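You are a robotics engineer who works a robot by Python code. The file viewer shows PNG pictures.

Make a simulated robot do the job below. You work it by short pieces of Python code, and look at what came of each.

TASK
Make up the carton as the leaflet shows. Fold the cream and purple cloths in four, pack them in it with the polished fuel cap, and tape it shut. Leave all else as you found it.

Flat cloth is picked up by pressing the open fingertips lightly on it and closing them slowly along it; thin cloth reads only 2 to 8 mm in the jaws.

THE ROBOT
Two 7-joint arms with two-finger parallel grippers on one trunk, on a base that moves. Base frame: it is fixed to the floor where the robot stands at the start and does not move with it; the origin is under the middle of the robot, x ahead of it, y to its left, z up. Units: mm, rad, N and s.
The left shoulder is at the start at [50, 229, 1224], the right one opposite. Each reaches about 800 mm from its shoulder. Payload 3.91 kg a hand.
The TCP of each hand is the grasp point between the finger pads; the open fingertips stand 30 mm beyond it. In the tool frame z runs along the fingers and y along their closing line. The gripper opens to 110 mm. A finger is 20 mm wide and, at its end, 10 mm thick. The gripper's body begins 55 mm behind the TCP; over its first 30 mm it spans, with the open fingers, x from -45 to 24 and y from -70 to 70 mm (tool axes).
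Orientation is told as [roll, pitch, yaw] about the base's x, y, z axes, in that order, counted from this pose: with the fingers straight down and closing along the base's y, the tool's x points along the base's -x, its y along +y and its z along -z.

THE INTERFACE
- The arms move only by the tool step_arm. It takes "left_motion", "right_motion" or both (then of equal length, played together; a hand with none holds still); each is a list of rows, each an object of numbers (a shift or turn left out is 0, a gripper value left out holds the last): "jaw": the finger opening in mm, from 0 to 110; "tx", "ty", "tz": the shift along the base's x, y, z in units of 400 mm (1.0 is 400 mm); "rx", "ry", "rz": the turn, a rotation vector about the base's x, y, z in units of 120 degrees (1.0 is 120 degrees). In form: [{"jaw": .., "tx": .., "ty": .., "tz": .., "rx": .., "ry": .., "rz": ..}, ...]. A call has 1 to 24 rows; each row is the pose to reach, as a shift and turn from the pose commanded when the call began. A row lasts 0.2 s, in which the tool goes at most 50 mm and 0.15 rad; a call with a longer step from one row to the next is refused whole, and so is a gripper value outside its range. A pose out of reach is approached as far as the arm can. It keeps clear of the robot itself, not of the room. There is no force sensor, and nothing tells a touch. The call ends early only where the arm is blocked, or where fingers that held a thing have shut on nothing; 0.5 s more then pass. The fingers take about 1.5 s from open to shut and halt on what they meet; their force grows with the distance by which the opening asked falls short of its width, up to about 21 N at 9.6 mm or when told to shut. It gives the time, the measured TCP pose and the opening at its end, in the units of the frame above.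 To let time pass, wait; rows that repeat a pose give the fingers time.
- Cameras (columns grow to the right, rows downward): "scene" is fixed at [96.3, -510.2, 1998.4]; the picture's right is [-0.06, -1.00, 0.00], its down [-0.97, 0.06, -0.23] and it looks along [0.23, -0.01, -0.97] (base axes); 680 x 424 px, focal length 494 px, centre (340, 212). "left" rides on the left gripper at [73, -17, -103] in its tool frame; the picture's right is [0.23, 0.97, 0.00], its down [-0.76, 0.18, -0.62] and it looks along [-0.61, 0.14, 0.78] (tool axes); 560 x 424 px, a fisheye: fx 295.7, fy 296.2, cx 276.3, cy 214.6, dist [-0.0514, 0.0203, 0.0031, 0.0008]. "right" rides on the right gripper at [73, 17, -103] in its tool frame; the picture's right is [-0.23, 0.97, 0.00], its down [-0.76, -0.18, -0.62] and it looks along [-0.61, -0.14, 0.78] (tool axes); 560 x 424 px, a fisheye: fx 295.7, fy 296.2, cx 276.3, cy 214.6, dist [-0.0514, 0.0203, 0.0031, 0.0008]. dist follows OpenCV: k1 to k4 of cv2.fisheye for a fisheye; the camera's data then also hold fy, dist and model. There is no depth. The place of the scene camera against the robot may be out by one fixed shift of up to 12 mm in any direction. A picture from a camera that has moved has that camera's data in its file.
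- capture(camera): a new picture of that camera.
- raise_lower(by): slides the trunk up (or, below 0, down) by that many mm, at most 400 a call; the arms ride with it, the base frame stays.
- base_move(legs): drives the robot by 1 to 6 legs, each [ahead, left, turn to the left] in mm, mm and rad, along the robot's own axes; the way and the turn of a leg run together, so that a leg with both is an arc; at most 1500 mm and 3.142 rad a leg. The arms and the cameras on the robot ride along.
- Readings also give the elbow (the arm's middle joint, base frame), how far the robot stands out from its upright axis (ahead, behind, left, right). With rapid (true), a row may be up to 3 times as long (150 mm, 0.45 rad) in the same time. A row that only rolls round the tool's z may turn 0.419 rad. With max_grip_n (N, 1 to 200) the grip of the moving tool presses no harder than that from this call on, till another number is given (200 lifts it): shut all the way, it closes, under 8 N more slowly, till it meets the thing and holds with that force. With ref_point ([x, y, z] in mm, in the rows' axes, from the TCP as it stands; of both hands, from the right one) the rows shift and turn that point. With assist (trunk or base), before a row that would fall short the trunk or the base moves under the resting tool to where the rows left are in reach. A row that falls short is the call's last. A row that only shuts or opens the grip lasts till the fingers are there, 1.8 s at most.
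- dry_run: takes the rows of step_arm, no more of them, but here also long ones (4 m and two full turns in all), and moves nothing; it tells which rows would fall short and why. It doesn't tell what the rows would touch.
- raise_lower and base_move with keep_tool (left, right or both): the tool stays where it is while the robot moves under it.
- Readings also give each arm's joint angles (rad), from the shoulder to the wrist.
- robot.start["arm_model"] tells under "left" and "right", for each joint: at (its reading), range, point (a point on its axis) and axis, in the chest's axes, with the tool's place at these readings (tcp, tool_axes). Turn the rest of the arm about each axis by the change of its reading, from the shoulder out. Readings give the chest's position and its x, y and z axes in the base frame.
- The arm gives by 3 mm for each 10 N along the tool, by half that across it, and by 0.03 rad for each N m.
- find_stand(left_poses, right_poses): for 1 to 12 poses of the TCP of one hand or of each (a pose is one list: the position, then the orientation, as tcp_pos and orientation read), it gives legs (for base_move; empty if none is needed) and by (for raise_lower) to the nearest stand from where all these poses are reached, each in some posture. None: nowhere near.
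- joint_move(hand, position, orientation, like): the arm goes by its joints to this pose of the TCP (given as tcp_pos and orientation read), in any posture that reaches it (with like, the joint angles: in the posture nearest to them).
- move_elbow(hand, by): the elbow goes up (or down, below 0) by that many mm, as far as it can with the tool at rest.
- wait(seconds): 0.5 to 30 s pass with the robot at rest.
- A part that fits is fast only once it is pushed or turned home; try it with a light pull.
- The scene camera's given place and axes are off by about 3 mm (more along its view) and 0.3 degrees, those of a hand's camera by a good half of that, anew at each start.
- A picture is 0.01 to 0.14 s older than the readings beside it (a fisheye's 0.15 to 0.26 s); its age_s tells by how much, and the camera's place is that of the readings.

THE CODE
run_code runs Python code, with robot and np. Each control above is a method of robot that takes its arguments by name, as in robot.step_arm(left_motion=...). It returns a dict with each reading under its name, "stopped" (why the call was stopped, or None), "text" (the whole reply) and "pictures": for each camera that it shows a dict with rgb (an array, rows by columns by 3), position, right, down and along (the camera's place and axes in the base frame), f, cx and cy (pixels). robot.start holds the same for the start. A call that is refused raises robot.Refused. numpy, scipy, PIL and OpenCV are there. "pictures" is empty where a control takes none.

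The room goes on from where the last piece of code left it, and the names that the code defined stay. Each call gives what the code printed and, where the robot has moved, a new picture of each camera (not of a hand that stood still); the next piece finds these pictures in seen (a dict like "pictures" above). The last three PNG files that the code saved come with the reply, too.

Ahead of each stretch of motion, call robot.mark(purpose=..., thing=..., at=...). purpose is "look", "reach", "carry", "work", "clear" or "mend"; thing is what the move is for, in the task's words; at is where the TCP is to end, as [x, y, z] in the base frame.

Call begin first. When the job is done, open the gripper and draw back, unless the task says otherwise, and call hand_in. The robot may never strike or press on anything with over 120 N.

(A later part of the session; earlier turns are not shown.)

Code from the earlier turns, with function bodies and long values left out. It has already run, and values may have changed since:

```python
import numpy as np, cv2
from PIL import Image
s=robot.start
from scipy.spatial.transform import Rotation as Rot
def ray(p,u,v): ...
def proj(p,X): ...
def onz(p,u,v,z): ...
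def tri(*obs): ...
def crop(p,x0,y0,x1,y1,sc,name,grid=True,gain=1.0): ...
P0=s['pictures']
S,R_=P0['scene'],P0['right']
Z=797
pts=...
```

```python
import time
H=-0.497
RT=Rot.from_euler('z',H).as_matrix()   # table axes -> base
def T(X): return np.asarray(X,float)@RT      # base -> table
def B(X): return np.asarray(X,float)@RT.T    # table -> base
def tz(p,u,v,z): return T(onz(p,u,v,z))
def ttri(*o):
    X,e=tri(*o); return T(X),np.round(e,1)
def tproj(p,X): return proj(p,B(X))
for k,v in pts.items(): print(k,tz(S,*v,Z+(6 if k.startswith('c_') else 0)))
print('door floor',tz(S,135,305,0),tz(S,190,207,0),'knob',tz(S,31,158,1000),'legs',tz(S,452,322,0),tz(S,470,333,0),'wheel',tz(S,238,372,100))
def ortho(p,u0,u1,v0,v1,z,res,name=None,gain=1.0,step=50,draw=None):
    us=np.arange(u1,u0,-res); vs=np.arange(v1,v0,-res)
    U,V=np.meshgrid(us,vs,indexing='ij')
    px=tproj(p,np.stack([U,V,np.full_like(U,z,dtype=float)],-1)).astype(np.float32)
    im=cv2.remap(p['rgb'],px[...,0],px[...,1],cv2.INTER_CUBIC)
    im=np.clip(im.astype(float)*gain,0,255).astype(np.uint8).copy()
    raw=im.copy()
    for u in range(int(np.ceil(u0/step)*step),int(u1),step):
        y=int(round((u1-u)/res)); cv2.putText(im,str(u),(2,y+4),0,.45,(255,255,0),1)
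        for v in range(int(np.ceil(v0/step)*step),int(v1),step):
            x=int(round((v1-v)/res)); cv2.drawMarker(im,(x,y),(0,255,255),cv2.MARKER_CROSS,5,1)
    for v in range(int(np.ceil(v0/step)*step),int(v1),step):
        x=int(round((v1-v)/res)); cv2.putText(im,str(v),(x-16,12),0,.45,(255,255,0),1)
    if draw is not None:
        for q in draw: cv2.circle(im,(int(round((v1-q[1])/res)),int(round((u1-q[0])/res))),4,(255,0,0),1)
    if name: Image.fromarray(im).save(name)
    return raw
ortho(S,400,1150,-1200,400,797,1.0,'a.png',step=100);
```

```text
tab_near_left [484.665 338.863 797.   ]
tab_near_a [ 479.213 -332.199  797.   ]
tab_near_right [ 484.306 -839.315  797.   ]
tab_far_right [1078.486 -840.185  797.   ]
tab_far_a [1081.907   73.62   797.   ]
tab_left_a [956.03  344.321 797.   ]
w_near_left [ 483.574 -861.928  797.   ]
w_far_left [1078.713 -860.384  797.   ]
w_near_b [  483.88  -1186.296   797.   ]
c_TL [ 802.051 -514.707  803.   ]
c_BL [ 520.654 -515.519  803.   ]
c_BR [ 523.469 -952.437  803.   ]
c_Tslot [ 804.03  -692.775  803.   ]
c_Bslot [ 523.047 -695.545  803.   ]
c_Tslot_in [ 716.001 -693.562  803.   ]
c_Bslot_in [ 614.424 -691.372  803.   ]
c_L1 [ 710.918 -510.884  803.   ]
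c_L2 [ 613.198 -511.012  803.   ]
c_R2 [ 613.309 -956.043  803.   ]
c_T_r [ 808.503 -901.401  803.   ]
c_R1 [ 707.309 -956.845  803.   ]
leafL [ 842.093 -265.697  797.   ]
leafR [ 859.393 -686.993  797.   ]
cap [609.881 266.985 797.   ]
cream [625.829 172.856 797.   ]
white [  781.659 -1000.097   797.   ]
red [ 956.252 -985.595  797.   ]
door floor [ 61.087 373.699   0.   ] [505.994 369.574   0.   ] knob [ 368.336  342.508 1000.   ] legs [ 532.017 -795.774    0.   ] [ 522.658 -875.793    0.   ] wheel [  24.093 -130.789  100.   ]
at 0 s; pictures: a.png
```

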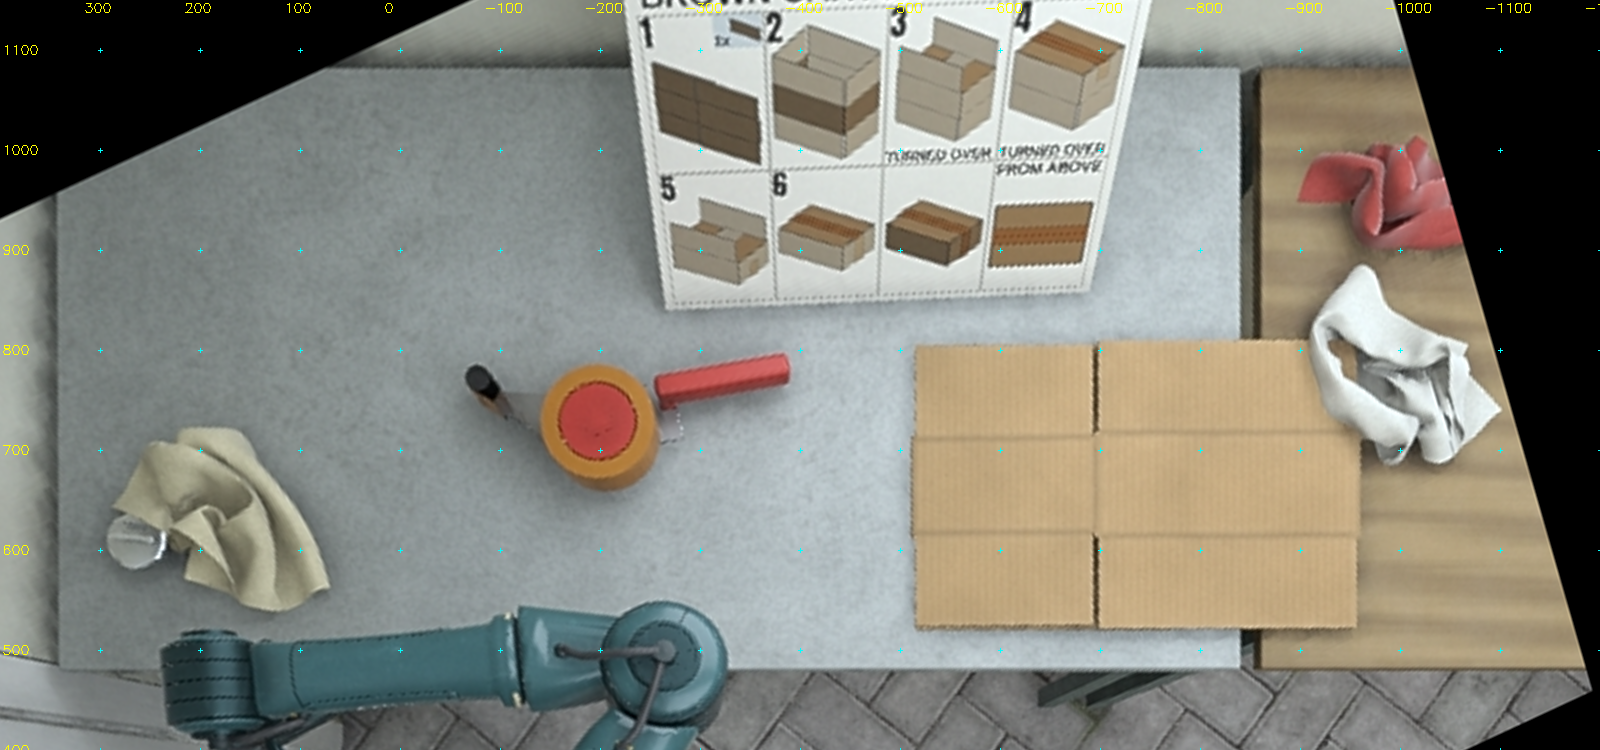

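```python
R0=np.diag([-1.,1,-1])
def o2R(o): return Rot.from_euler('xyz',o).as_matrix()@R0
def R2o(R): return Rot.from_matrix(R@R0.T).as_euler('xyz')
def Rx(a): return Rot.from_euler('x',a,degrees=True).as_matrix()
def Ry(a): return Rot.from_euler('y',a,degrees=True).as_matrix()
def Rz(a): return Rot.from_euler('z',a,degrees=True).as_matrix()
def ori(yaw=0,pitch=0,roll=0):
    # table frame; first yaw about vertical, then pitch (fingers forward +) about v, then roll (fingers to the left +) about u
    return Rx(roll)@Ry(-pitch)@Rz(yaw)@R0
def axes(z,x):
    z=np.array(z,float); z/=np.linalg.norm(z); x=np.array(x,float); x-=z*(x@z); x/=np.linalg.norm(x)
    return np.stack([x,np.cross(z,x),z],1)
last=dict(s); CMD={}; LOG=[]
def meas(h): return T(last[h+'_tcp_pos']), RT.T@o2R(last[h+'_orientation'])
def sync(*hs):
    for h in (hs or ('left','right')): CMD[h]=meas(h)
sync()
def upd(r):
    for k,v in r.items():
        if k not in('pictures',): last[k]=v
    LOG.append({k:v for k,v in r.items() if k!='pictures'})
def st():
    for h in('left','right'):
        p,R=meas(h); c,Rc=CMD[h]
        print(h,'p',p.round(1),'err',(p-c).round(1),'rerr',np.degrees(Rot.from_matrix(R@Rc.T).as_rotvec()).round(1),'z',R[:,2].round(2),'x',R[:,0].round(2),'w',last[h+'_width'],'q',np.round(last[h+'_joint angles'],2),'elb',T(last[h+'_elbow']).round())
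    x=last['robot x, y, heading']; print('base',T([x[0],x[1],0])[:2].round(),round(x[2]-H,3),'chest',T(last['chest position']).round(),'out',last['stands out'],'t',last['time_s'],'stopped',last['stopped'])
def slerp(Ra,Rb,t): return Rot.from_rotvec(Rot.from_matrix(Rb@Ra.T).as_rotvec()*t).as_matrix()@Ra
def W(p=None,R=None,j=None): return (None if p is None else np.array(p,float),R,j)
def plan(L=None,Rr=None,v=45,w=0.14,nmin=1):
    # L,Rr: lists of waypoints (p,R,jaw), equal length when both given; gives rows of absolute poses
    seqs={h:q for h,q in(('left',L),('right',Rr)) if q}
    cur={h:(CMD[h][0],CMD[h][1],JAW[h]) for h in seqs}; out={h:[] for h in seqs}
    K=max(len(q) for q in seqs.values())
    for k in range(K):
        tg={}; n=nmin[k] if isinstance(nmin,(list,tuple)) else nmin
        vk=v[k] if isinstance(v,(list,tuple)) else v
        for h,q in seqs.items():
            wp=q[k] if k<len(q) and q[k] is not None else (None,None,None)
            tg[h]=tuple(cur[h][i] if wp[i] is None else wp[i] for i in range(3))
            d=np.linalg.norm(tg[h][0]-cur[h][0]); a=Rot.from_matrix(tg[h][1]@cur[h][1].T).magnitude()
            n=max(n,int(np.ceil(d/vk-1e-6)),int(np.ceil(a/w-1e-6)))
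        for h in seqs:
            for i in range(1,n+1):
                t=i/n; out[h].append((cur[h][0]+(tg[h][0]-cur[h][0])*t,slerp(cur[h][1],tg[h][1],t),cur[h][2]+(tg[h][2]-cur[h][2])*t))
            cur[h]=tg[h]
    return out
JAW={'left':110.,'right':110.}
def torows(seq,base):
    rows=[]
    for p,R,j in seq:
        d=B(p-base[0])/400; rv=B(Rot.from_matrix(R@base[1].T).as_rotvec())/np.radians(120)
        rows.append(dict(jaw=float(np.clip(j,0,110)),tx=float(d[0]),ty=float(d[1]),tz=float(d[2]),rx=float(rv[0]),ry=float(rv[1]),rz=float(rv[2])))
    return rows
PIC={}; HIST=[]
def keep(r):
    for k,p in r.get('pictures',{}).items(): PIC[k]=p
    if r.get('pictures'): HIST.append(dict(r['pictures']))
def play(out,quiet=False,**kw):
    n=len(next(iter(out.values()))); k=int(np.ceil(n/24)); sz=int(np.ceil(n/k))
    for i in range(0,n,sz):
        a={h+'_motion':torows(q[i:i+sz],CMD[h]) for h,q in out.items()}
        r=robot.step_arm(**a,**kw); upd(r); keep(r)
        for h,q in out.items():
            e=q[i:i+sz][-1]; CMD[h]=(e[0],e[1]); JAW[h]=e[2]
        if r['stopped']:
            print('STOPPED',r['stopped']); st(); sync(*out.keys()); return False
    if not quiet: st()
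    return True
def go(L=None,Rr=None,v=45,w=0.14,nmin=1,quiet=False,**kw): return play(plan(L,Rr,v,w,nmin),quiet,**kw)
def dry(L=None,Rr=None):
    out=plan(L,Rr,v=1e5,w=10)
    r=robot.dry_run(**{h+'_motion':torows(q,CMD[h]) for h,q in out.items()}); print(r['text']); return r
def mark(purpose,thing,at): robot.mark(purpose=purpose,thing=thing,at=[float(x) for x in B(at)])
def cap(c):
    r=robot.capture(camera=c); keep(r); return r['pictures'][c]
def leg_to(u,v,dh=0):
    x,y,h=last['robot x, y, heading']; tgt=B([u,v,0])[:2]; th=H+dh-h
    d=np.array([[np.cos(h),np.sin(h)],[-np.sin(h),np.cos(h)]])@(tgt-[x,y])
    V=np.eye(2) if abs(th)<1e-4 else np.array([[np.sin(th),-(1-np.cos(th))],[1-np.cos(th),np.sin(th)]])/th
    a=np.linalg.solve(V,d); return [float(a[0]),float(a[1]),float(th)]
def drive(u,v,dh=0,**kw):
    r=robot.base_move(legs=[leg_to(u,v,dh)],**kw); upd(r); keep(r); sync(); st(); return r
# own kinematics
AM=s['arm_model']
def fk(h,q,pts_=False):
    m=AM[h]; Rm=np.eye(3); t=np.zeros(3); P=[]; A=[]
    for i in range(7):
        ax=np.array(m['axis'][i]); ax=ax/np.linalg.norm(ax); p=np.array(m['point'][i])
        P.append(Rm@p+t); A.append(Rm@ax)
        Ri=Rot.from_rotvec(ax*(q[i]-m['at'][i])).as_matrix()
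        t=Rm@(p-Ri@p)+t; Rm=Rm@Ri
    pos=Rm@np.array(m['tcp'])+t; R=Rm@np.array(m['tool_axes']).T
    return (pos,R,np.array(P),np.array(A)) if pts_ else (pos,R)
def ik(h,p,R,chest,q0=None,it=80):
    # chest=(u,v,z[,dh]) in the table frame
    Rc=Rz(np.degrees(chest[3])) if len(chest)>3 else np.eye(3)
    p=Rc.T@(np.array(p,float)-chest[:3]); R=Rc.T@R
    rg=np.array(AM[h]['range']); q=np.array(last[h+'_joint angles'] if q0 is None else q0,float)
    for _ in range(it):
        pos,Rr,P,A=fk(h,q,True)
        e=np.r_[(p-pos)/300,Rot.from_matrix(R@Rr.T).as_rotvec()]
        if np.abs(e).max()<2e-3: break
        J=np.r_[np.cross(A,pos-P).T/300,A.T]; free=np.ones(7)
        for _2 in range(3):
            Jf=J*free; dq=Jf.T@np.linalg.solve(Jf@Jf.T+0.003*np.eye(6),e)
            bad=((q<=rg[:,0]+.031)&(dq<0))|((q>=rg[:,1]-.031)&(dq>0))
            if not bad.any(): break
            free[bad]=0
        dq*=min(1,0.3/max(np.abs(dq).max(),1e-9)); q=np.clip(q+dq,rg[:,0]+.03,rg[:,1]-.03)
    return q,float(np.linalg.norm(e[:3])*300),float(np.degrees(np.linalg.norm(e[3:]))),Rc@P[3]+chest[:3]
print(fk('right',s['right_joint angles']))
print(leg_to(110,-680))
st()
```

```text
(array([ 361.714, -206.655, -219.823]), array([[-1.   ,  0.007,  0.002],
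       [ 0.007,  1.   ,  0.002],
       [-0.002,  0.002, -1.   ]]))
[-65.0734399476618, -692.4652181864438, -0.496]
left p [ 221.7  190.7 1001.5] err [0. 0. 0.] rerr [0. 0. 0.] z [ 0.  0. -1.] x [-0.88 -0.48 -0.  ] w 110.0 q [ 2.45 -0.03 -2.46  2.28 -1.    0.48 -1.62] elb [ 128.  305. 1453.]
right p [ 416.9   -9.2 1003.9] err [0. 0. 0.] rerr [0. 0. 0.] z [ 0.  0. -1.] x [-0.88 -0.47 -0.  ] w 110.0 q [ 1.18  0.97 -1.24  2.2  -1.74  1.7  -1.96] elb [ 427. -307. 1158.]
base [4. 0.] 0.496 chest [   0.   -0. 1224.] out [410.0, 300.0, 300.0, 540.0] t 0.0 stopped None
at 0 s; pictures: none, as the robot has not moved
```

```python
mark('reach','carton',[470,-890,1004])
r=drive(110,-680)
```

```text
left p [ 393.3 -623.6 1001.5] err [0. 0. 0.] rerr [0. 0. 0.] z [ 0.  0. -1.] x [-1.   -0.01 -0.  ] w 110.0 q [ 2.45 -0.03 -2.46  2.28 -1.    0.48 -1.62] elb [ 366. -479. 1453.]
right p [ 470.5 -892.1 1004.1] err [0. 0. 0.] rerr [0. 0. 0.] z [ 0. -0. -1.] x [-1.    0.01 -0.  ] w 110.0 q [ 1.18  0.97 -1.24  2.2  -1.74  1.7  -1.96] elb [  338. -1160.  1158.]
base [ 109. -685.] 0.005 chest [ 108. -686. 1224.] out [410.0, 300.0, 300.0, 540.0] t 6.7 stopped None
at 7 s; pictures: scene, right, left
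```

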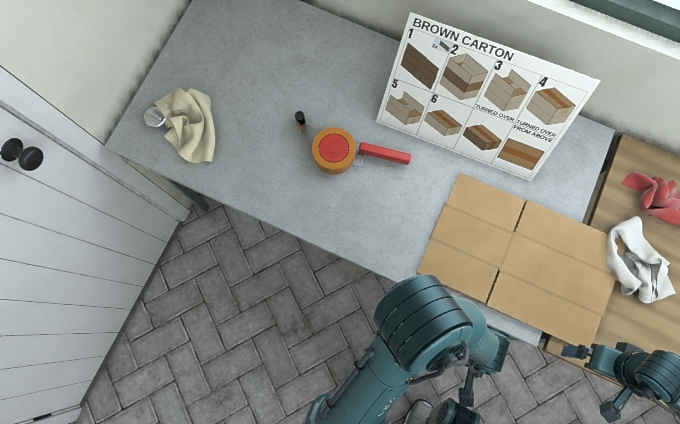

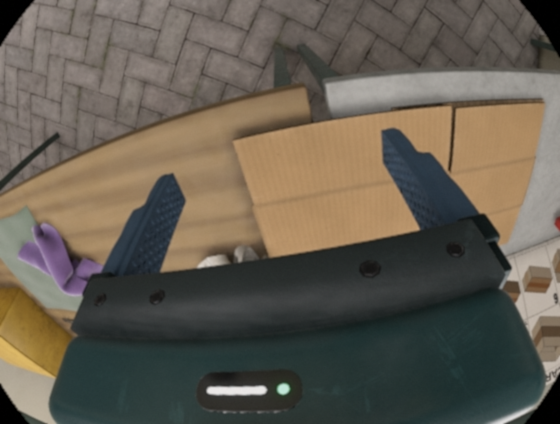

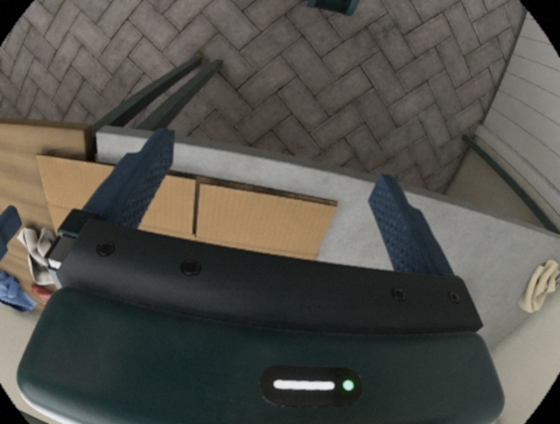

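```python
P1=dict(PIC)
crop(PIC['left'],20,110,360,270,4.5,'a.png',gain=1.2)
crop(PIC['right'],220,50,560,200,4.5,'b.png',gain=1.2)
crop(PIC['right'],0,150,200,400,5,'c.png',gain=1.2)
print(tz(PIC['right'],55,258,805))
```

```text
Traceback (most recent call last):
  File "code8", line 3, in <module>
    crop(PIC['left'],20,110,360,270,4.5,'a.png',gain=1.2)
         ~~~^^^^^^^^
KeyError: 'left'
at 7 s; pictures: none, as the robot has not moved
```

```python
def grab():
    for k,p in seen.items(): PIC[k]=p
    HIST.append(dict(seen)); return dict(PIC)
P1=grab()
crop(PIC['left'],20,110,360,270,4.5,'a.png',gain=1.2)
crop(PIC['right'],220,50,560,200,4.5,'b.png',gain=1.2)
crop(PIC['right'],0,150,200,400,5,'c.png',gain=1.2)
print(tz(PIC['right'],55,258,805))
```

```text
[  636.187 -1385.871   805.   ]
at 7 s; pictures: a.png, b.png, c.png
```

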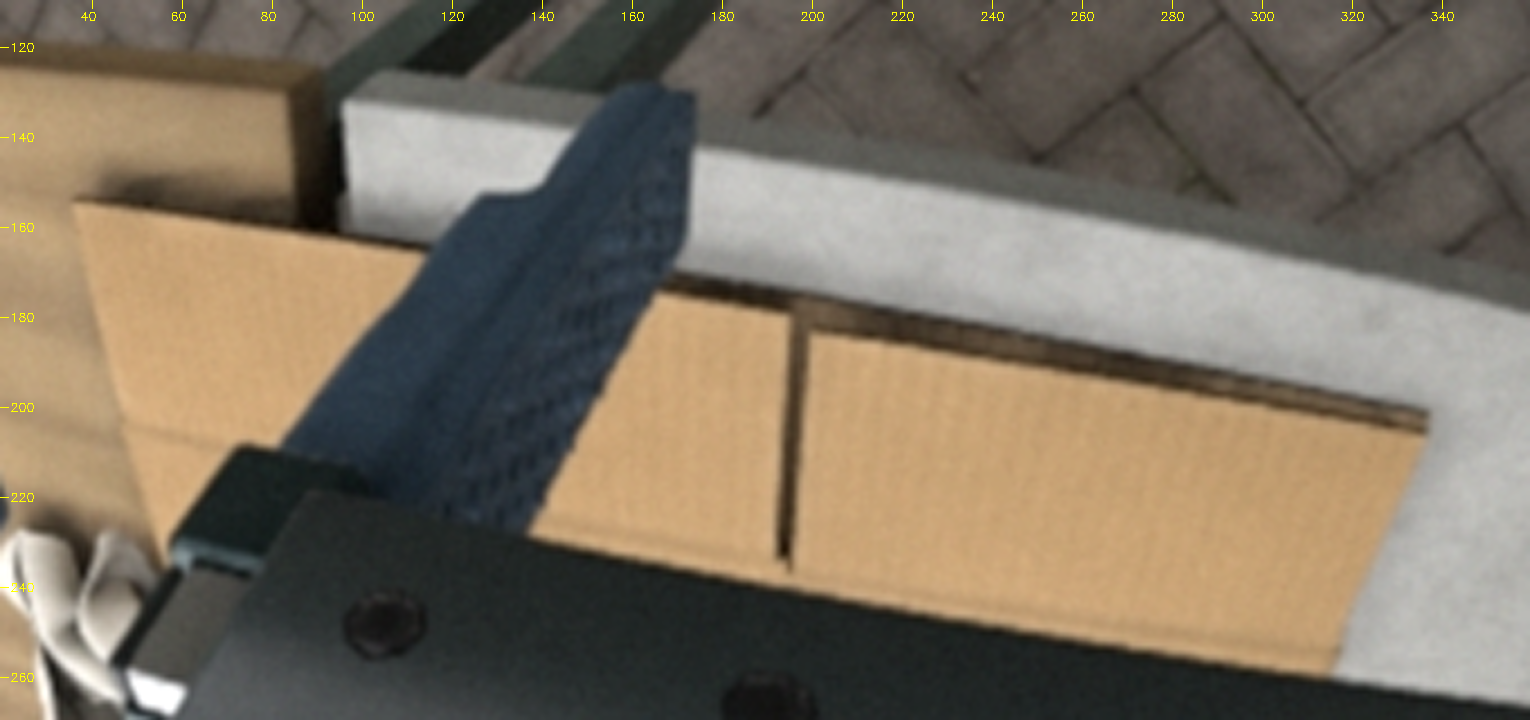

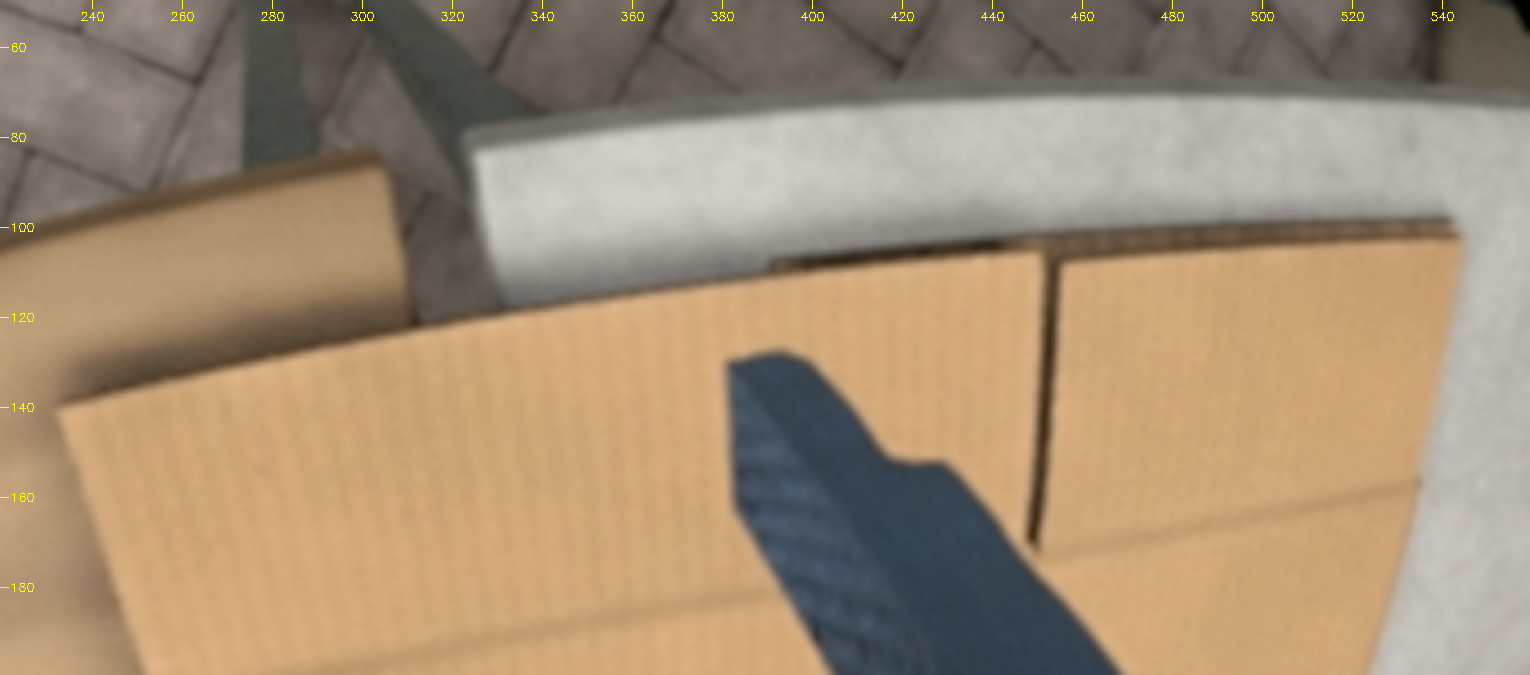

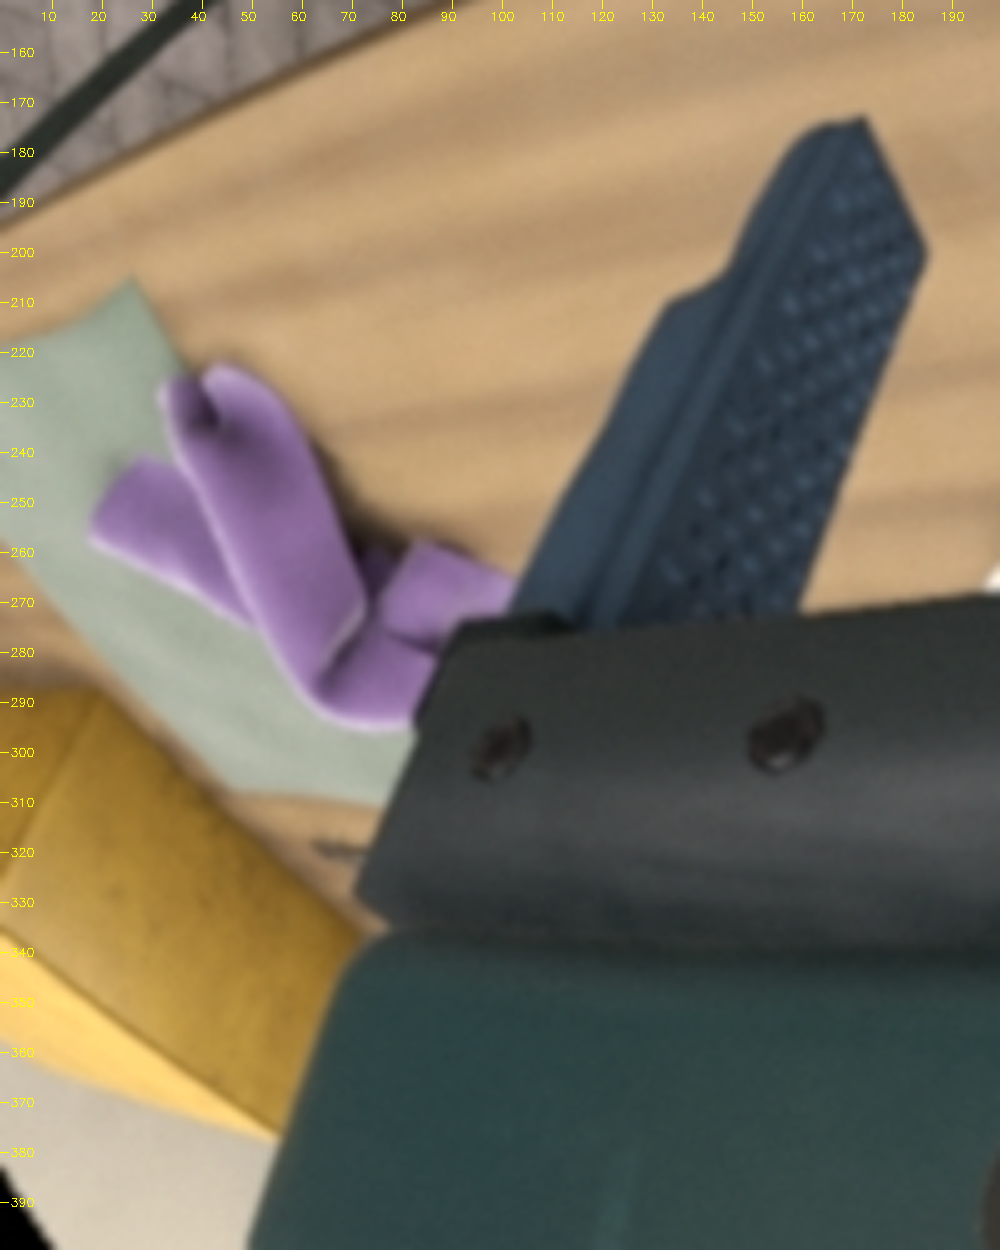

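```python
Lc,Rc,Sc=P1['left'],P1['right'],P1['scene']
obs={'greycorner':((96,131.5),(324.5,82.5),(536.5,345.5)),'woodcorner':((83.5,130),(305,87),(545.5,350)),
'topR':((36.5,155),(232.5,140),(589,351)),'longflapL':((195,179),(450.5,105.5),(487.5,304.5)),'shortflapR':((199.5,183.5),(455,108),(484.5,303)),
'shortflapL':((336,206),(544,102.5),(416,272)),'botL':((337,201),(542,98),(416,274)),'slotin':((194,235),(449.5,171),(498,268.5)),'creaseL':((318,254),(535,157),(429,238))}
for k,(a,b,c) in obs.items():
    X,e=ttri((Lc,*a),(Rc,*b)); print(k,X.round(1),e,'scene at that z',tz(Sc,*c,X[2]).round(1),'all',ttri((Lc,*a),(Rc,*b),(Sc,*c)))
print(tz(Rc,391,107,803), tz(Lc,46,204,820))
```

```text
greycorner [ 480.4 -839.7  795.3] [3.6 3.6] scene at that z [ 484.5 -839.9  795.3] all (array([ 482.29 , -840.265,  793.608]), array([2.5, 4.9, 2.4]))
woodcorner [ 481.4 -861.5  794.1] [3.2 3.2] scene at that z [ 483.9 -863.   794.1] all (array([ 482.465, -862.208,  793.532]), array([2.6, 4. , 1.8]))
topR [ 521.3 -951.6  806.9] [5.3 5.3] scene at that z [ 522.8 -950.6  806.9] all (array([ 522.14 , -951.739,  806.06 ]), array([4.9, 5.8, 1.1]))
longflapL [ 519.1 -693.9  809.8] [1.6 1.6] scene at that z [ 522.3 -697.5  809.8] all (array([ 519.975, -695.105,  810.721]), array([1.8, 2.6, 3. ]))
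shortflapR [ 522.8 -687.6  811.2] [2.2 2.2] scene at that z [ 522.4 -689.5  811.2] all (array([ 522.159, -688.323,  812.537]), array([2.4, 2.1, 0.8]))
shortflapL [ 523.2 -512.8  804.7] [0.5 0.5] scene at that z [ 522.6 -514.4  804.7] all (array([ 522.459, -513.952,  806.078]), array([0.9, 0.7, 0.3]))
botL [ 518.8 -512.   798.9] [0.8 0.8] scene at that z [ 519.1 -516.8  798.9] all (array([ 517.56 , -515.155,  802.27 ]), array([2.1, 1.2, 1.7]))
slotin [ 611.9 -689.3  809.8] [1.8 1.8] scene at that z [ 612.8 -689.7  809.8] all (array([ 612.359, -689.433,  809.643]), array([1.6, 1.9, 0.5]))
creaseL [ 617.8 -505.   800.6] [0.4 0.4] scene at that z [ 613.8 -511.2  800.6] all (array([ 613.182, -509.606,  805.602]), array([2.6, 1.8, 1.3]))
[ 514.143 -771.235  803.   ] [ 607.071 -943.175  820.   ]
at 7 s; pictures: none, as the robot has not moved
```

```python
TZ=795.
ch=lambda: T(last['chest position'])
for pit in (60,70,80,90):
    R=ori(-90,pit); n=-R[:,1] if R[2,1]<0 else R[:,1]
    p=np.array([505,-672,806])-30*R[:,2]+12*n
    print(pit,R[:,0].round(2),p.round(),ik('left',p,R,ch()), ik('left',p,R,ch(),q0=[1.18,.97,-1.24,2.2,-1.74,1.7,-1.96]))
R=ori(-90,70)
dry(L=[W([430,-640,930],ori(-45,35)),W([460,-672,835],R),W([510,-672,825],R)])
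print(tz(Lc,332,12,60))
```

```text
60 [-0.  1. -0.] [ 485. -672.  831.] (array([ 1.37 , -0.155, -2.536,  1.841, -2.832,  1.65 , -2.098]), 0.7487937668019483, 0.14644492507813867, array([ 452.924, -516.457, 1147.164])) (array([ 1.37 , -0.155, -2.536,  1.841, -2.832,  1.65 , -2.098]), 0.6269948449263725, 0.15393709712918863, array([ 452.926, -516.397, 1147.122]))
70 [-0.  1. -0.] [ 481. -672.  828.] (array([ 1.303, -0.221, -2.536,  1.765, -2.832,  1.809, -2.098]), 16.161107712388905, 4.147940794484114, array([ 442.698, -536.446, 1128.749])) (array([ 1.303, -0.221, -2.536,  1.765, -2.832,  1.809, -2.098]), 16.161107712388677, 4.147940794484128, array([ 442.698, -536.446, 1128.749]))
80 [-0.  1. -0.] [ 478. -672.  823.] (array([ 1.25 , -0.275, -2.536,  1.69 , -2.832,  1.943, -2.099]), 33.09176690377941, 8.555775100359154, array([ 432.731, -552.611, 1115.214])) (array([ 1.25 , -0.275, -2.536,  1.69 , -2.832,  1.943, -2.099]), 33.09176690377991, 8.555775100359112, array([ 432.731, -552.611, 1115.214]))
90 [-0.  1. -0.] [ 475. -672.  818.] (array([ 1.226, -0.312, -2.536,  1.597, -2.832,  1.977, -2.106]), 49.4500821540169, 14.063821477256587, array([ 426.676, -563.291, 1110.076])) (array([ 1.226, -0.312, -2.536,  1.597, -2.832,  1.977, -2.106]), 49.45008215401935, 14.063821477256274, array([ 426.676, -563.291, 1110.076]))
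left hand would fall short: row 2, 3 (row 2: joint 3, 5 at its end (1 is at the shoulder); short by 10.0 mm and 0.087 rad; another posture of the arm reaches the last pose; with assist the robot looks for a place from which the rows are in reach)
[ 247.246 -465.068   60.   ]
at 7 s; pictures: scene
```

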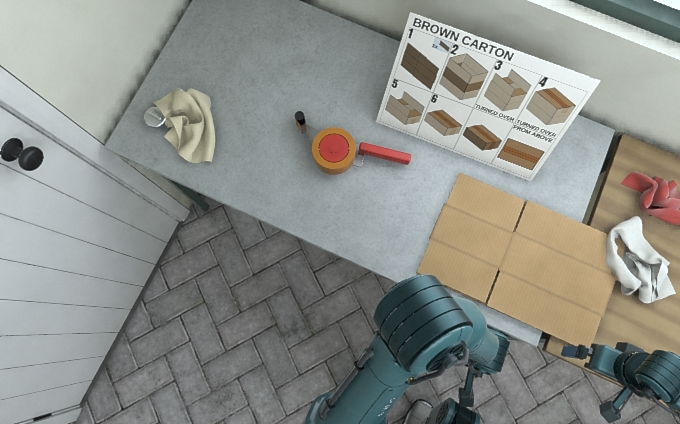

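```python
rng=np.random.default_rng(0)
def margin(h,q):
    rg=np.array(AM[h]['range']); return float(np.min(np.minimum(q-rg[:,0],rg[:,1]-q)))
def sols(h,p,R,chest=None,n=40,show=True):
    chest=ch() if chest is None else np.array(chest,float); rg=np.array(AM[h]['range']); out=[]
    for i in range(n):
        q,e,a,el=ik(h,p,R,chest,q0=rng.uniform(rg[:,0],rg[:,1]),it=60)
        if e<2 and a<0.5 and all(np.abs(q-o[0]).max()>0.35 for o in out): out.append((q,el))
    out.sort(key=lambda o:-margin(h,o[0]))
    if show:
        for q,el in out[:8]: print('  ',q.round(2),'m',round(margin(h,q),2),'elb',el.round())
    return out
for yaw in(-90,90):
    print('insert',yaw); sols('left',[500,-672,825],ori(yaw,70))
    print('stand',yaw); sols('left',[570,-640,1050],ori(yaw,0))
    print('open',yaw+90); sols('left',[700,-490,1050],ori(yaw+90,0))
```

```text
insert -90
   [-0.01  0.18 -1.02  1.71 -1.09 -1.05 -0.18] m 0.59 elb [ 164. -417.  916.]
   [ 0.65  0.3  -1.79  1.71 -0.62 -1.57  0.26] m 0.44 elb [ 336. -386.  980.]
   [-0.19  0.05 -0.8   1.72  1.92  0.84  2.84] m 0.16 elb [ 113. -457.  917.]
   [ 1.23 -0.11 -2.53  1.71  0.1  -1.77  0.97] m 0.04 elb [ 442. -502. 1107.]
   [-0.47 -0.37 -0.38  1.72  1.64  0.34  2.65] m 0.03 elb [  45. -577.  960.]
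   [-0.47 -0.37 -0.38  1.72 -1.49 -0.34 -0.49] m 0.03 elb [  45. -577.  960.]
stand -90
   [ 2.01  0.27 -2.1   1.61  2.01 -1.19 -0.43] m 0.47 elb [ 436. -391. 1344.]
   [ 1.58  0.37 -1.53  1.61 -1.56  1.61  2.81] m 0.19 elb [ 454. -363. 1227.]
   [ 1.22  0.28 -1.06  1.61 -1.92  1.97  2.75] m 0.04 elb [ 446. -389. 1129.]
   [ 1.22  0.28 -1.06  1.61  1.22 -1.97 -0.39] m 0.04 elb [ 446. -390. 1129.]
open 0
   [ 1.79  0.44 -1.95  1.08  1.89 -1.42  0.58] m 0.59 elb [ 441. -343. 1280.]
   [ 1.65  0.47 -1.66  1.08 -1.48  1.55 -2.53] m 0.46 elb [ 442. -334. 1244.]
   [ 1.48  0.46 -1.33  1.08  1.41 -1.71  0.6 ] m 0.3 elb [ 444. -337. 1203.]
   [ 1.45  0.45 -1.27  1.08 -1.79  1.74 -2.54] m 0.27 elb [ 444. -339. 1195.]
   [ 1.29  0.37 -0.92  1.08  1.06 -1.9   0.53] m 0.11 elb [ 444. -359. 1153.]
   [ 2.03  0.26 -2.54  1.08 -0.71  1.17 -2.73] m 0.03 elb [ 436. -390. 1344.]
insert 90
   [ 0.11  0.25 -1.17  1.72  2.13  1.18 -0.11] m 0.65 elb [ 199. -399.  922.]
   [ 0.97  0.16 -2.18  1.72 -0.3  -1.73 -2.56] m 0.28 elb [ 406. -425. 1040.]
   [-0.24 -0.01 -0.72  1.72 -1.26 -0.76  2.81] m 0.2 elb [  97. -474.  920.]
   [ 0.93  0.18 -2.13  1.72  2.8   1.71  0.54] m 0.07 elb [ 398. -418. 1031.]
   [ 0.57  0.31 -1.71  1.72 -0.68 -1.52 -2.94] m 0.07 elb [ 319. -382.  969.]
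   [-0.47 -0.37 -0.38  1.71 -1.5  -0.34  2.65] m 0.03 elb [  45. -577.  960.]
   [-0.47 -0.37 -0.38  1.72  1.65  0.34 -0.5 ] m 0.03 elb [  45. -577.  960.]
stand 90
   [ 1.67  0.37 -1.65  1.61  1.66 -1.53  2.81] m 0.2 elb [ 453. -363. 1252.]
   [ 1.32  0.32 -1.19  1.61 -1.81  1.87 -0.36] m 0.14 elb [ 450. -377. 1157.]
   [ 1.22  0.28 -1.06  1.61  1.22 -1.97  2.75] m 0.03 elb [ 446. -390. 1129.]
   [ 2.3   0.   -2.53  1.61  2.55 -0.88  2.41] m 0.03 elb [ 400. -468. 1418.]
open 180
   [ 1.82  0.43 -2.01  1.08 -1.21  1.39  0.57] m 0.55 elb [ 440. -345. 1287.]
   [ 1.77  0.45 -1.9   1.08  1.85 -1.44 -2.55] m 0.45 elb [ 441. -340. 1274.]
   [ 1.47  0.46 -1.31  1.08  1.39 -1.72 -2.54] m 0.29 elb [ 444. -338. 1200.]
   [ 1.36  0.42 -1.08  1.08 -1.94  1.82  0.57] m 0.18 elb [ 444. -348. 1172.]
at 7 s; pictures: none, as the robot has not moved
```

```python
def jpath(h,q1,n=10):
    q0=np.array(last[h+'_joint angles'])
    for t in np.linspace(0,1,n+1):
        p,R,P,A=fk(h,q0+(np.array(q1)-q0)*t,True); print(round(t,1),(p+ch()).round(),'z',R[:,2].round(2),'elb',(P[3]+ch()).round())
def jmove(h,p,R,like=None):
    kw={} if like is None else dict(like=[float(x) for x in like])
    r=robot.joint_move(hand=h,position=[float(x) for x in B(p)],orientation=[float(x) for x in R2o(RT@R)],**kw); upd(r); keep(r)
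    CMD[h]=(np.array(p,float),R) if not r['stopped'] else meas(h); st(); return r
Rin=ori(-90,62)
q,e,a,el=ik('left',[450,-672,862],Rin,ch(),q0=[.65,.3,-1.79,1.71,-.62,-1.57,.26]); print(q,e,a,el); qin=q
jpath('left',q)
```

```text
[ 0.623  0.327 -1.764  1.978 -0.519 -1.726  0.122] 0.149875544315738 0.00880778200614212 [ 329.571 -376.296  978.183]
0.0 [ 394. -625. 1001.] z [ 0.01  0.   -1.  ] elb [ 366. -480. 1453.]
0.1 [ 359. -695.  985.] z [-0.15 -0.3  -0.94] elb [ 404. -469. 1413.]
0.2 [ 334. -759.  991.] z [-0.25 -0.58 -0.78] elb [ 434. -459. 1365.]
0.3 [ 326. -811. 1010.] z [-0.25 -0.8  -0.55] elb [ 455. -449. 1314.]
0.4 [ 338. -846. 1032.] z [-0.13 -0.94 -0.32] elb [ 466. -439. 1259.]
0.5 [ 368. -862. 1046.] z [ 0.07 -0.99 -0.13] elb [ 466. -429. 1204.]
0.6 [ 408. -857. 1043.] z [ 0.33 -0.94 -0.03] elb [ 457. -418. 1149.]
0.7 [ 446. -833. 1019.] z [ 0.6  -0.8  -0.03] elb [ 437. -408. 1098.]
0.8 [ 472. -791.  976.] z [ 0.8  -0.58 -0.14] elb [ 409. -397. 1051.]
0.9 [ 474. -736.  920.] z [ 0.9  -0.31 -0.3 ] elb [ 372. -387. 1011.]
1.0 [ 450. -672.  862.] z [ 0.88 -0.   -0.47] elb [ 330. -376.  978.]
at 7 s; pictures: none, as the robot has not moved
```

```python
for pit in (20,30,40):
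  for vv in (-720,-780):
    R=ori(0,pit); p=np.array([822,vv,800])-30*R[:,2]
    print(pit,vv,p.round(),ik('right',p,R,ch()))
R=ori(0,35)
dry(Rr=[W([800,-760,900],R),W([805,-760,826],R)])
print(tz(Sc,525.5,200,810),tz(Sc,459,172,803),tz(Sc,606,233,807))
# leaflet
print(ttri((Sc,405,124),(P0['right'],62,283)), tz(Sc,600,80,950),tz(Sc,600,80,1000),tz(Sc,410.5,12,950),tz(Sc,410.5,12,1000))
```

```text
20 -720 [ 812. -720.  828.] (array([ 1.205, -0.104, -1.621,  0.396, -1.934,  0.9  , -2.502]), 43.46722938827578, 1.5925116145774327, array([ 432.325, -818.648, 1115.324]))
20 -780 [ 812. -780.  828.] (array([ 1.202, -0.022, -1.584,  0.383, -1.897,  0.893, -2.619]), 30.58904310274417, 0.7495197743520561, array([ 439.403, -842.964, 1114.523]))
30 -720 [ 807. -720.  826.] (array([ 1.197, -0.137, -1.789,  0.36 , -1.94 ,  0.733, -2.377]), 23.141440258836447, 0.257011999085229, array([ 424.716, -810.471, 1104.491]))
30 -780 [ 807. -780.  826.] (array([ 1.153, -0.159, -1.298,  0.131, -2.196,  0.71 , -2.698]), 4.312656953731818, 0.32502114599236, array([ 436.975, -847.228, 1105.909]))
40 -720 [ 803. -720.  823.] (array([ 1.103, -0.26 , -1.378,  0.131, -2.461,  0.57 , -2.366]), 2.1563749485243635, 0.12956931698222937, array([ 422.372, -816.561, 1094.508]))
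40 -780 [ 803. -780.  823.] (array([ 1.067,  0.045, -1.396,  0.566, -2.532,  0.683, -2.255]), 0.3787127979612003, 0.03281795887735769, array([ 431.47 , -909.798, 1077.036]))
every row is in reach
[ 801.242 -691.075  810.   ] [ 802.051 -514.707  803.   ] [ 806.895 -899.732  807.   ]
(array([ 847.17 , -344.997,  830.423]), array([6., 6.])) [1090.249 -714.965  950.   ] [1053.892 -700.066 1000.   ] [1069.468 -244.973  950.   ] [1034.102 -252.489 1000.   ]
at 7 s; pictures: scene
```

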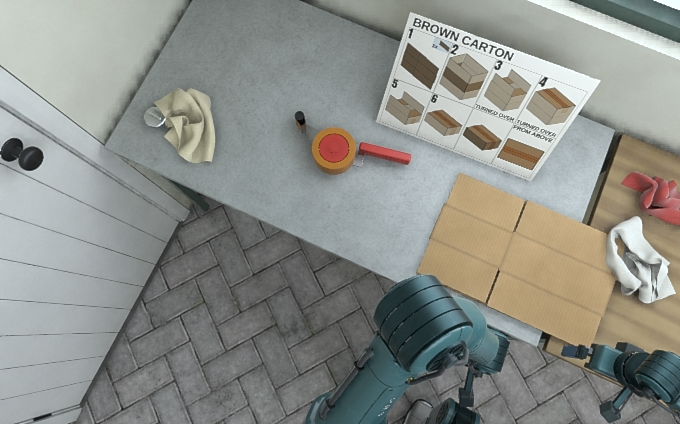

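```python
Rb=ori(0,35)
mark('reach','carton',[806,-745,831])
go(Rr=[W([780,-755,880],Rb,100),W([808,-745,850]),W([806,-745,831])],v=[45,25,12])
```

```text
left p [ 392.9 -624.3 1001.6] err [-0.4 -0.7  0.1] rerr [ 0.1  0.  -0.1] z [ 0.  0. -1.] x [-1.   -0.01 -0.  ] w 110.0 q [ 2.45 -0.04 -2.46  2.28 -1.    0.47 -1.62] elb [ 366. -480. 1454.]
right p [ 806.  -745.6  834.8] err [ 0.  -0.6  3.8] rerr [ 0.7 -0.7 -0.1] z [ 0.58  0.01 -0.81] x [-0.81  0.01 -0.58] w 99.7 q [ 1.15 -0.26 -1.33  0.03 -2.25  0.6  -2.61] elb [ 429. -816. 1110.]
base [ 109. -685.] 0.005 chest [ 107. -687. 1225.] out [720.0, 300.0, 300.0, 300.0] t 9.7 stopped None
at 10 s; pictures: scene, right
```

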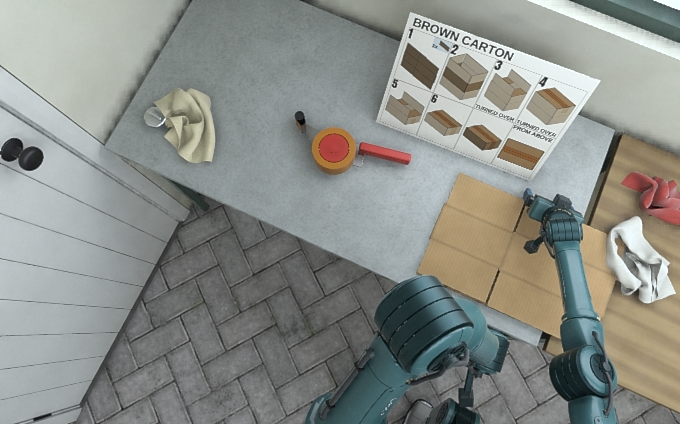

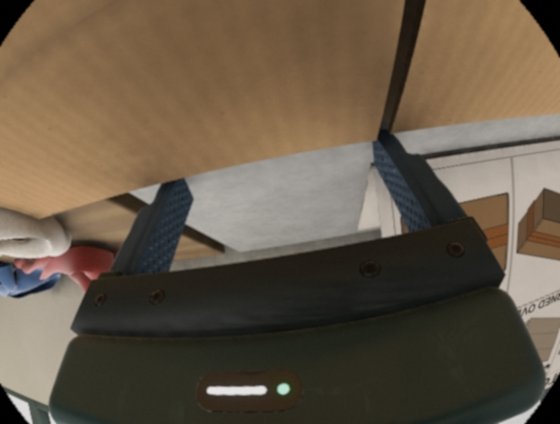

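```python
sync('right')
pin=np.array([470,-668,848.])
q,e,a,el=ik('left',pin,Rin,ch(),q0=qin); print(q)
mark('reach','carton',pin)
try:
    jmove('left',pin,Rin,q)
except robot.Refused as ex: print('refused',ex)
```

```text
[ 0.639  0.343 -1.749  1.912 -0.498 -1.646  0.15 ]
left p [ 470.1 -668.8  847.9] err [ 0.1 -0.8 -0.1] rerr [-0.1  0.   0.1] z [ 0.88  0.   -0.47] x [-0.  1. -0.] w 110.0 q [ 0.59  0.35 -1.7   1.91 -0.53 -1.62  0.1 ] elb [ 321. -371.  974.]
right p [ 805.6 -745.6  834.8] err [-0.4 -0.   0. ] rerr [0.  0.2 0.2] z [ 0.58  0.01 -0.81] x [-0.81  0.   -0.58] w 99.4 q [ 1.16 -0.27 -1.32  0.02 -2.24  0.6  -2.63] elb [ 429. -814. 1110.]
base [ 109. -685.] 0.005 chest [ 107. -687. 1224.] out [720.0, 300.0, 370.0, 300.0] t 14.8 stopped None
at 15 s; pictures: scene, left
```

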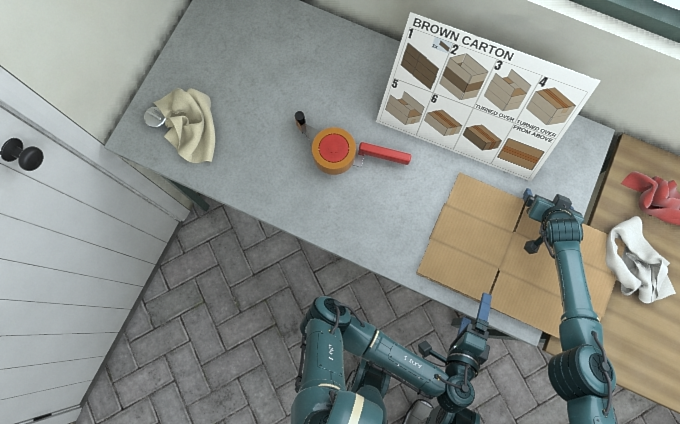

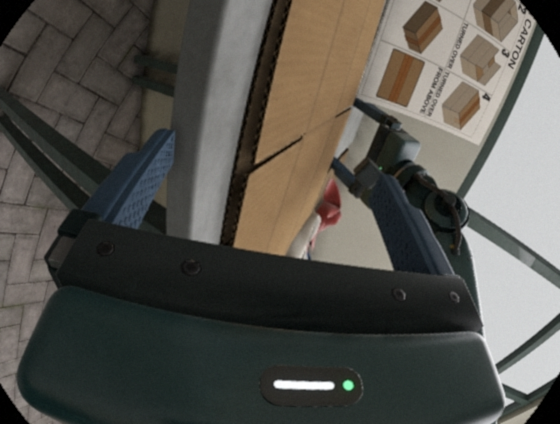

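```python
P2=grab(); L2=P2['left']
crop(L2,150,60,330,260,6,'a.png',gain=1.6)
def onu(p,px,py,u):
    d=T(ray(p,px,py)); o=T(p['position']); return o+d*(u-o[0])/d[0]
def onv(p,px,py,v):
    d=T(ray(p,px,py)); o=T(p['position']); return o+d*(v-o[1])/d[1]
print(T(L2['position']))
```

```text
[ 371.317 -595.847  882.2  ]
at 15 s; pictures: a.png
```

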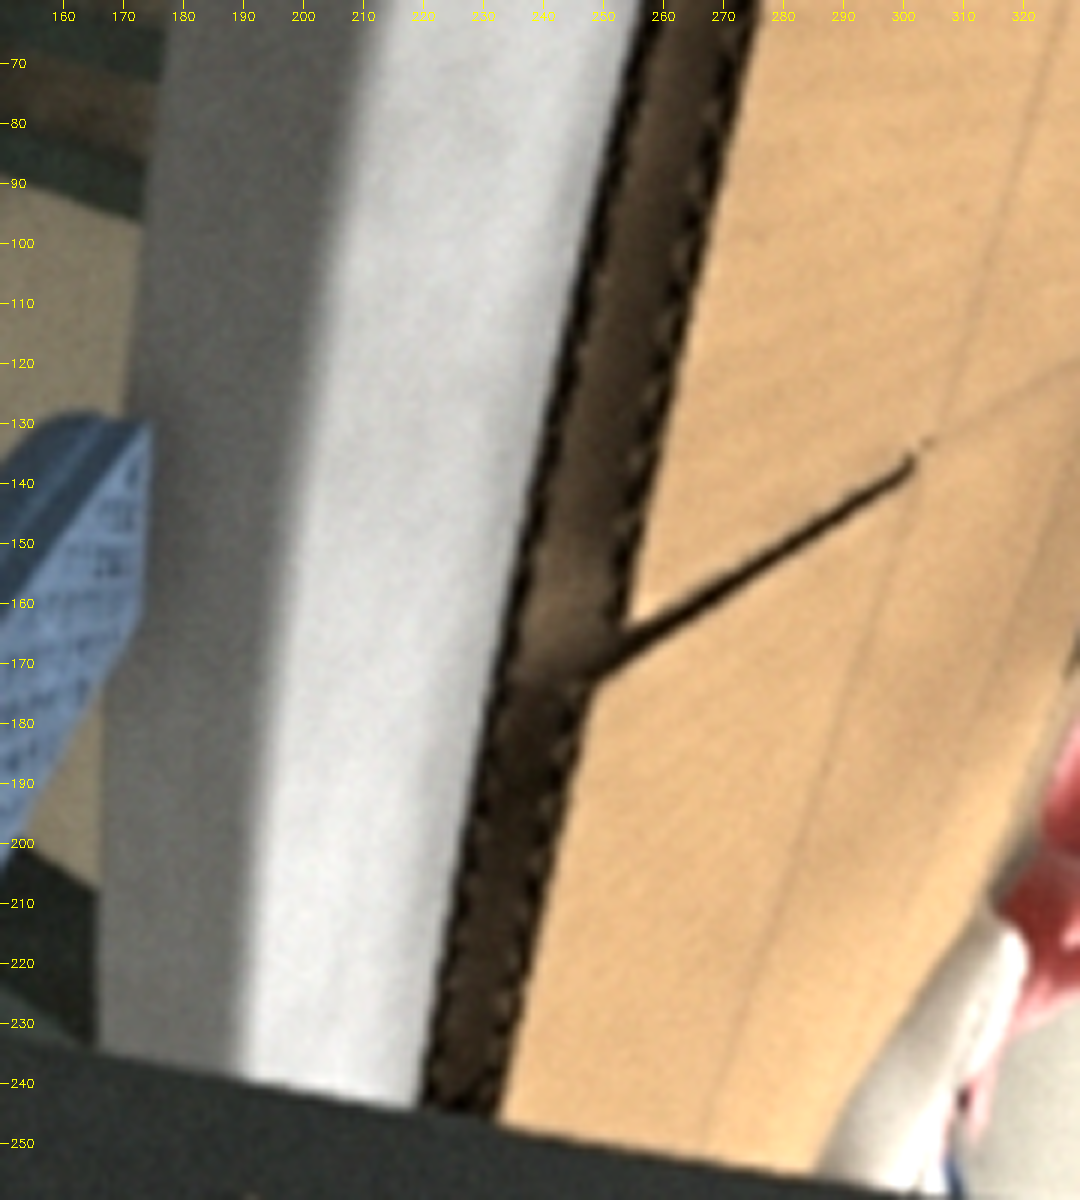

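```python
print('shortflapR',ttri((L2,254,163.5),(Lc,199.5,183.5)),ttri((L2,254,163.5),(Sc,484.5,303)),ttri((L2,254,163.5),(Rc,455,108)))
print('slotin',ttri((L2,302,135.5),(Lc,194,235)),ttri((L2,302,135.5),(Sc,498,268.5)))
for u in (519,521,523):
    print(u,[onu(L2,x,y,u).round(1) for x,y in [(237.5,140),(241,140),(254,140),(258,140)]])
print('table edge',[tz(L2,x,y,795).round(1) for x,y in[(211,70),(199.5,140),(190,230)]], onu(L2,199.5,140,482))
print([onu(L2,x,y,521).round(1) for x,y in [(255.5,62),(259,62),(271,62),(275.5,62)]])
p,R=meas('left')
for sx in(10,-10):
  for sy in (-55,55): print(sx,sy,tproj(L2,p+R@[sx,sy,30]).round(1),(p+R@[sx,sy,30]).round(1))
```

```text
shortflapR (array([ 525.588, -688.511,  808.979]), array([1.6, 1.6])) (array([ 522.929, -689.333,  809.311]), array([0.6, 0.6])) (array([ 521.367, -687.907,  809.875]), array([0.2, 0.2]))
slotin (array([ 613.886, -691.595,  807.909]), array([3., 3.])) (array([ 612.899, -692.217,  806.845]), array([1.9, 1.9]))
519 [array([ 519. , -675.5,  796.2]), array([ 519. , -674.5,  798.7]), array([ 519. , -670.9,  807.7]), array([ 519. , -669.8,  810.3])]
521 [array([ 521. , -676.6,  795. ]), array([ 521. , -675.6,  797.6]), array([ 521. , -671.9,  806.7]), array([ 521. , -670.8,  809.3])]
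523 [array([ 523. , -677.7,  793.9]), array([ 523. , -676.7,  796.4]), array([ 523. , -672.9,  805.6]), array([ 523. , -671.8,  808.4])]
table edge [array([ 482.8, -626.3,  795. ]), array([ 481.7, -664.2,  795. ]), array([ 479.8, -726.9,  795. ])] [ 482.    -664.389  794.796]
[array([ 521. , -624.1,  796.1]), array([ 521. , -623.5,  798.4]), array([ 521. , -621.5,  805.9]), array([ 521. , -620.8,  808.6])]
10 -55 [172.6 130.7] [ 470.8 -658.9  785.2]
10 55 [377.3 172.8] [ 522.4 -658.6  882.4]
-10 -55 [170.7 164.4] [ 470.8 -678.9  785.3]
-10 55 [363.9 201.6] [ 522.5 -678.6  882.4]
at 15 s; pictures: none, as the robot has not moved
```

```python
def insP(E,pit,j,v=-668):
    R=ori(-90,pit); n=R[:,1] if R[2,1]>0 else -R[:,1]
    return W(np.array([E[0],v,E[1]])-30*R[:,2]+j/2*n,R,j)
a=insP((524,804.8),60,30); mark('reach','carton',a[0])
go(L=[W(CMD['left'][0]+[0,0,2],None,70),insP((508,809),60,30),insP((516,805),60,30),a],nmin=[3,5,2,3])
```

```text
left p [ 504.2 -668.9  834.4] err [-1.3 -0.9  1.6] rerr [-0.2  0.   0.2] z [ 0.87  0.   -0.5 ] x [-0.  1. -0.] w 29.4 q [ 0.63  0.34 -1.66  1.82 -0.44 -1.52  0.12] elb [ 332. -373.  982.]
right p [ 805.2 -745.6  834.8] err [-0.8  0.   0. ] rerr [0.  0.  0.1] z [ 0.58  0.01 -0.81] x [-0.81  0.01 -0.58] w 99.7 q [ 1.15 -0.27 -1.32  0.02 -2.25  0.6  -2.62] elb [ 429. -814. 1110.]
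base [ 109. -685.] 0.005 chest [ 107. -687. 1224.] out [720.0, 300.0, 360.0, 300.0] t 18.3 stopped None
at 18 s; pictures: scene, left
```

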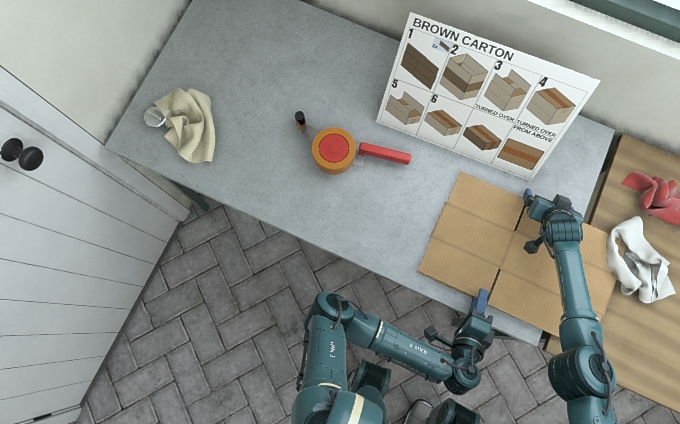

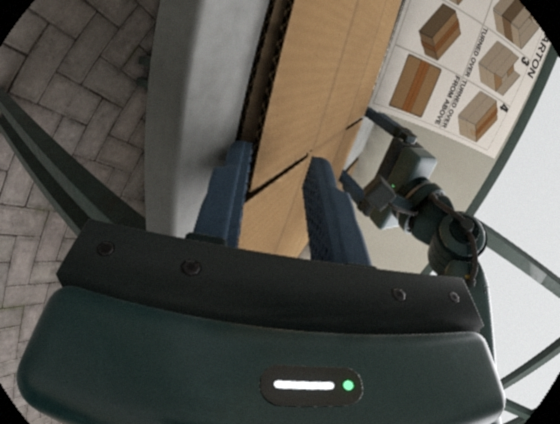

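```python
P3=grab(); L3=P3['left']
crop(L3,190,90,330,250,7,'a.png',gain=1.8)
ortho(P3['scene'],450,900,-1150,-450,803,0.6,'b.png');
```

```text
at 18 s; pictures: a.png, b.png
```

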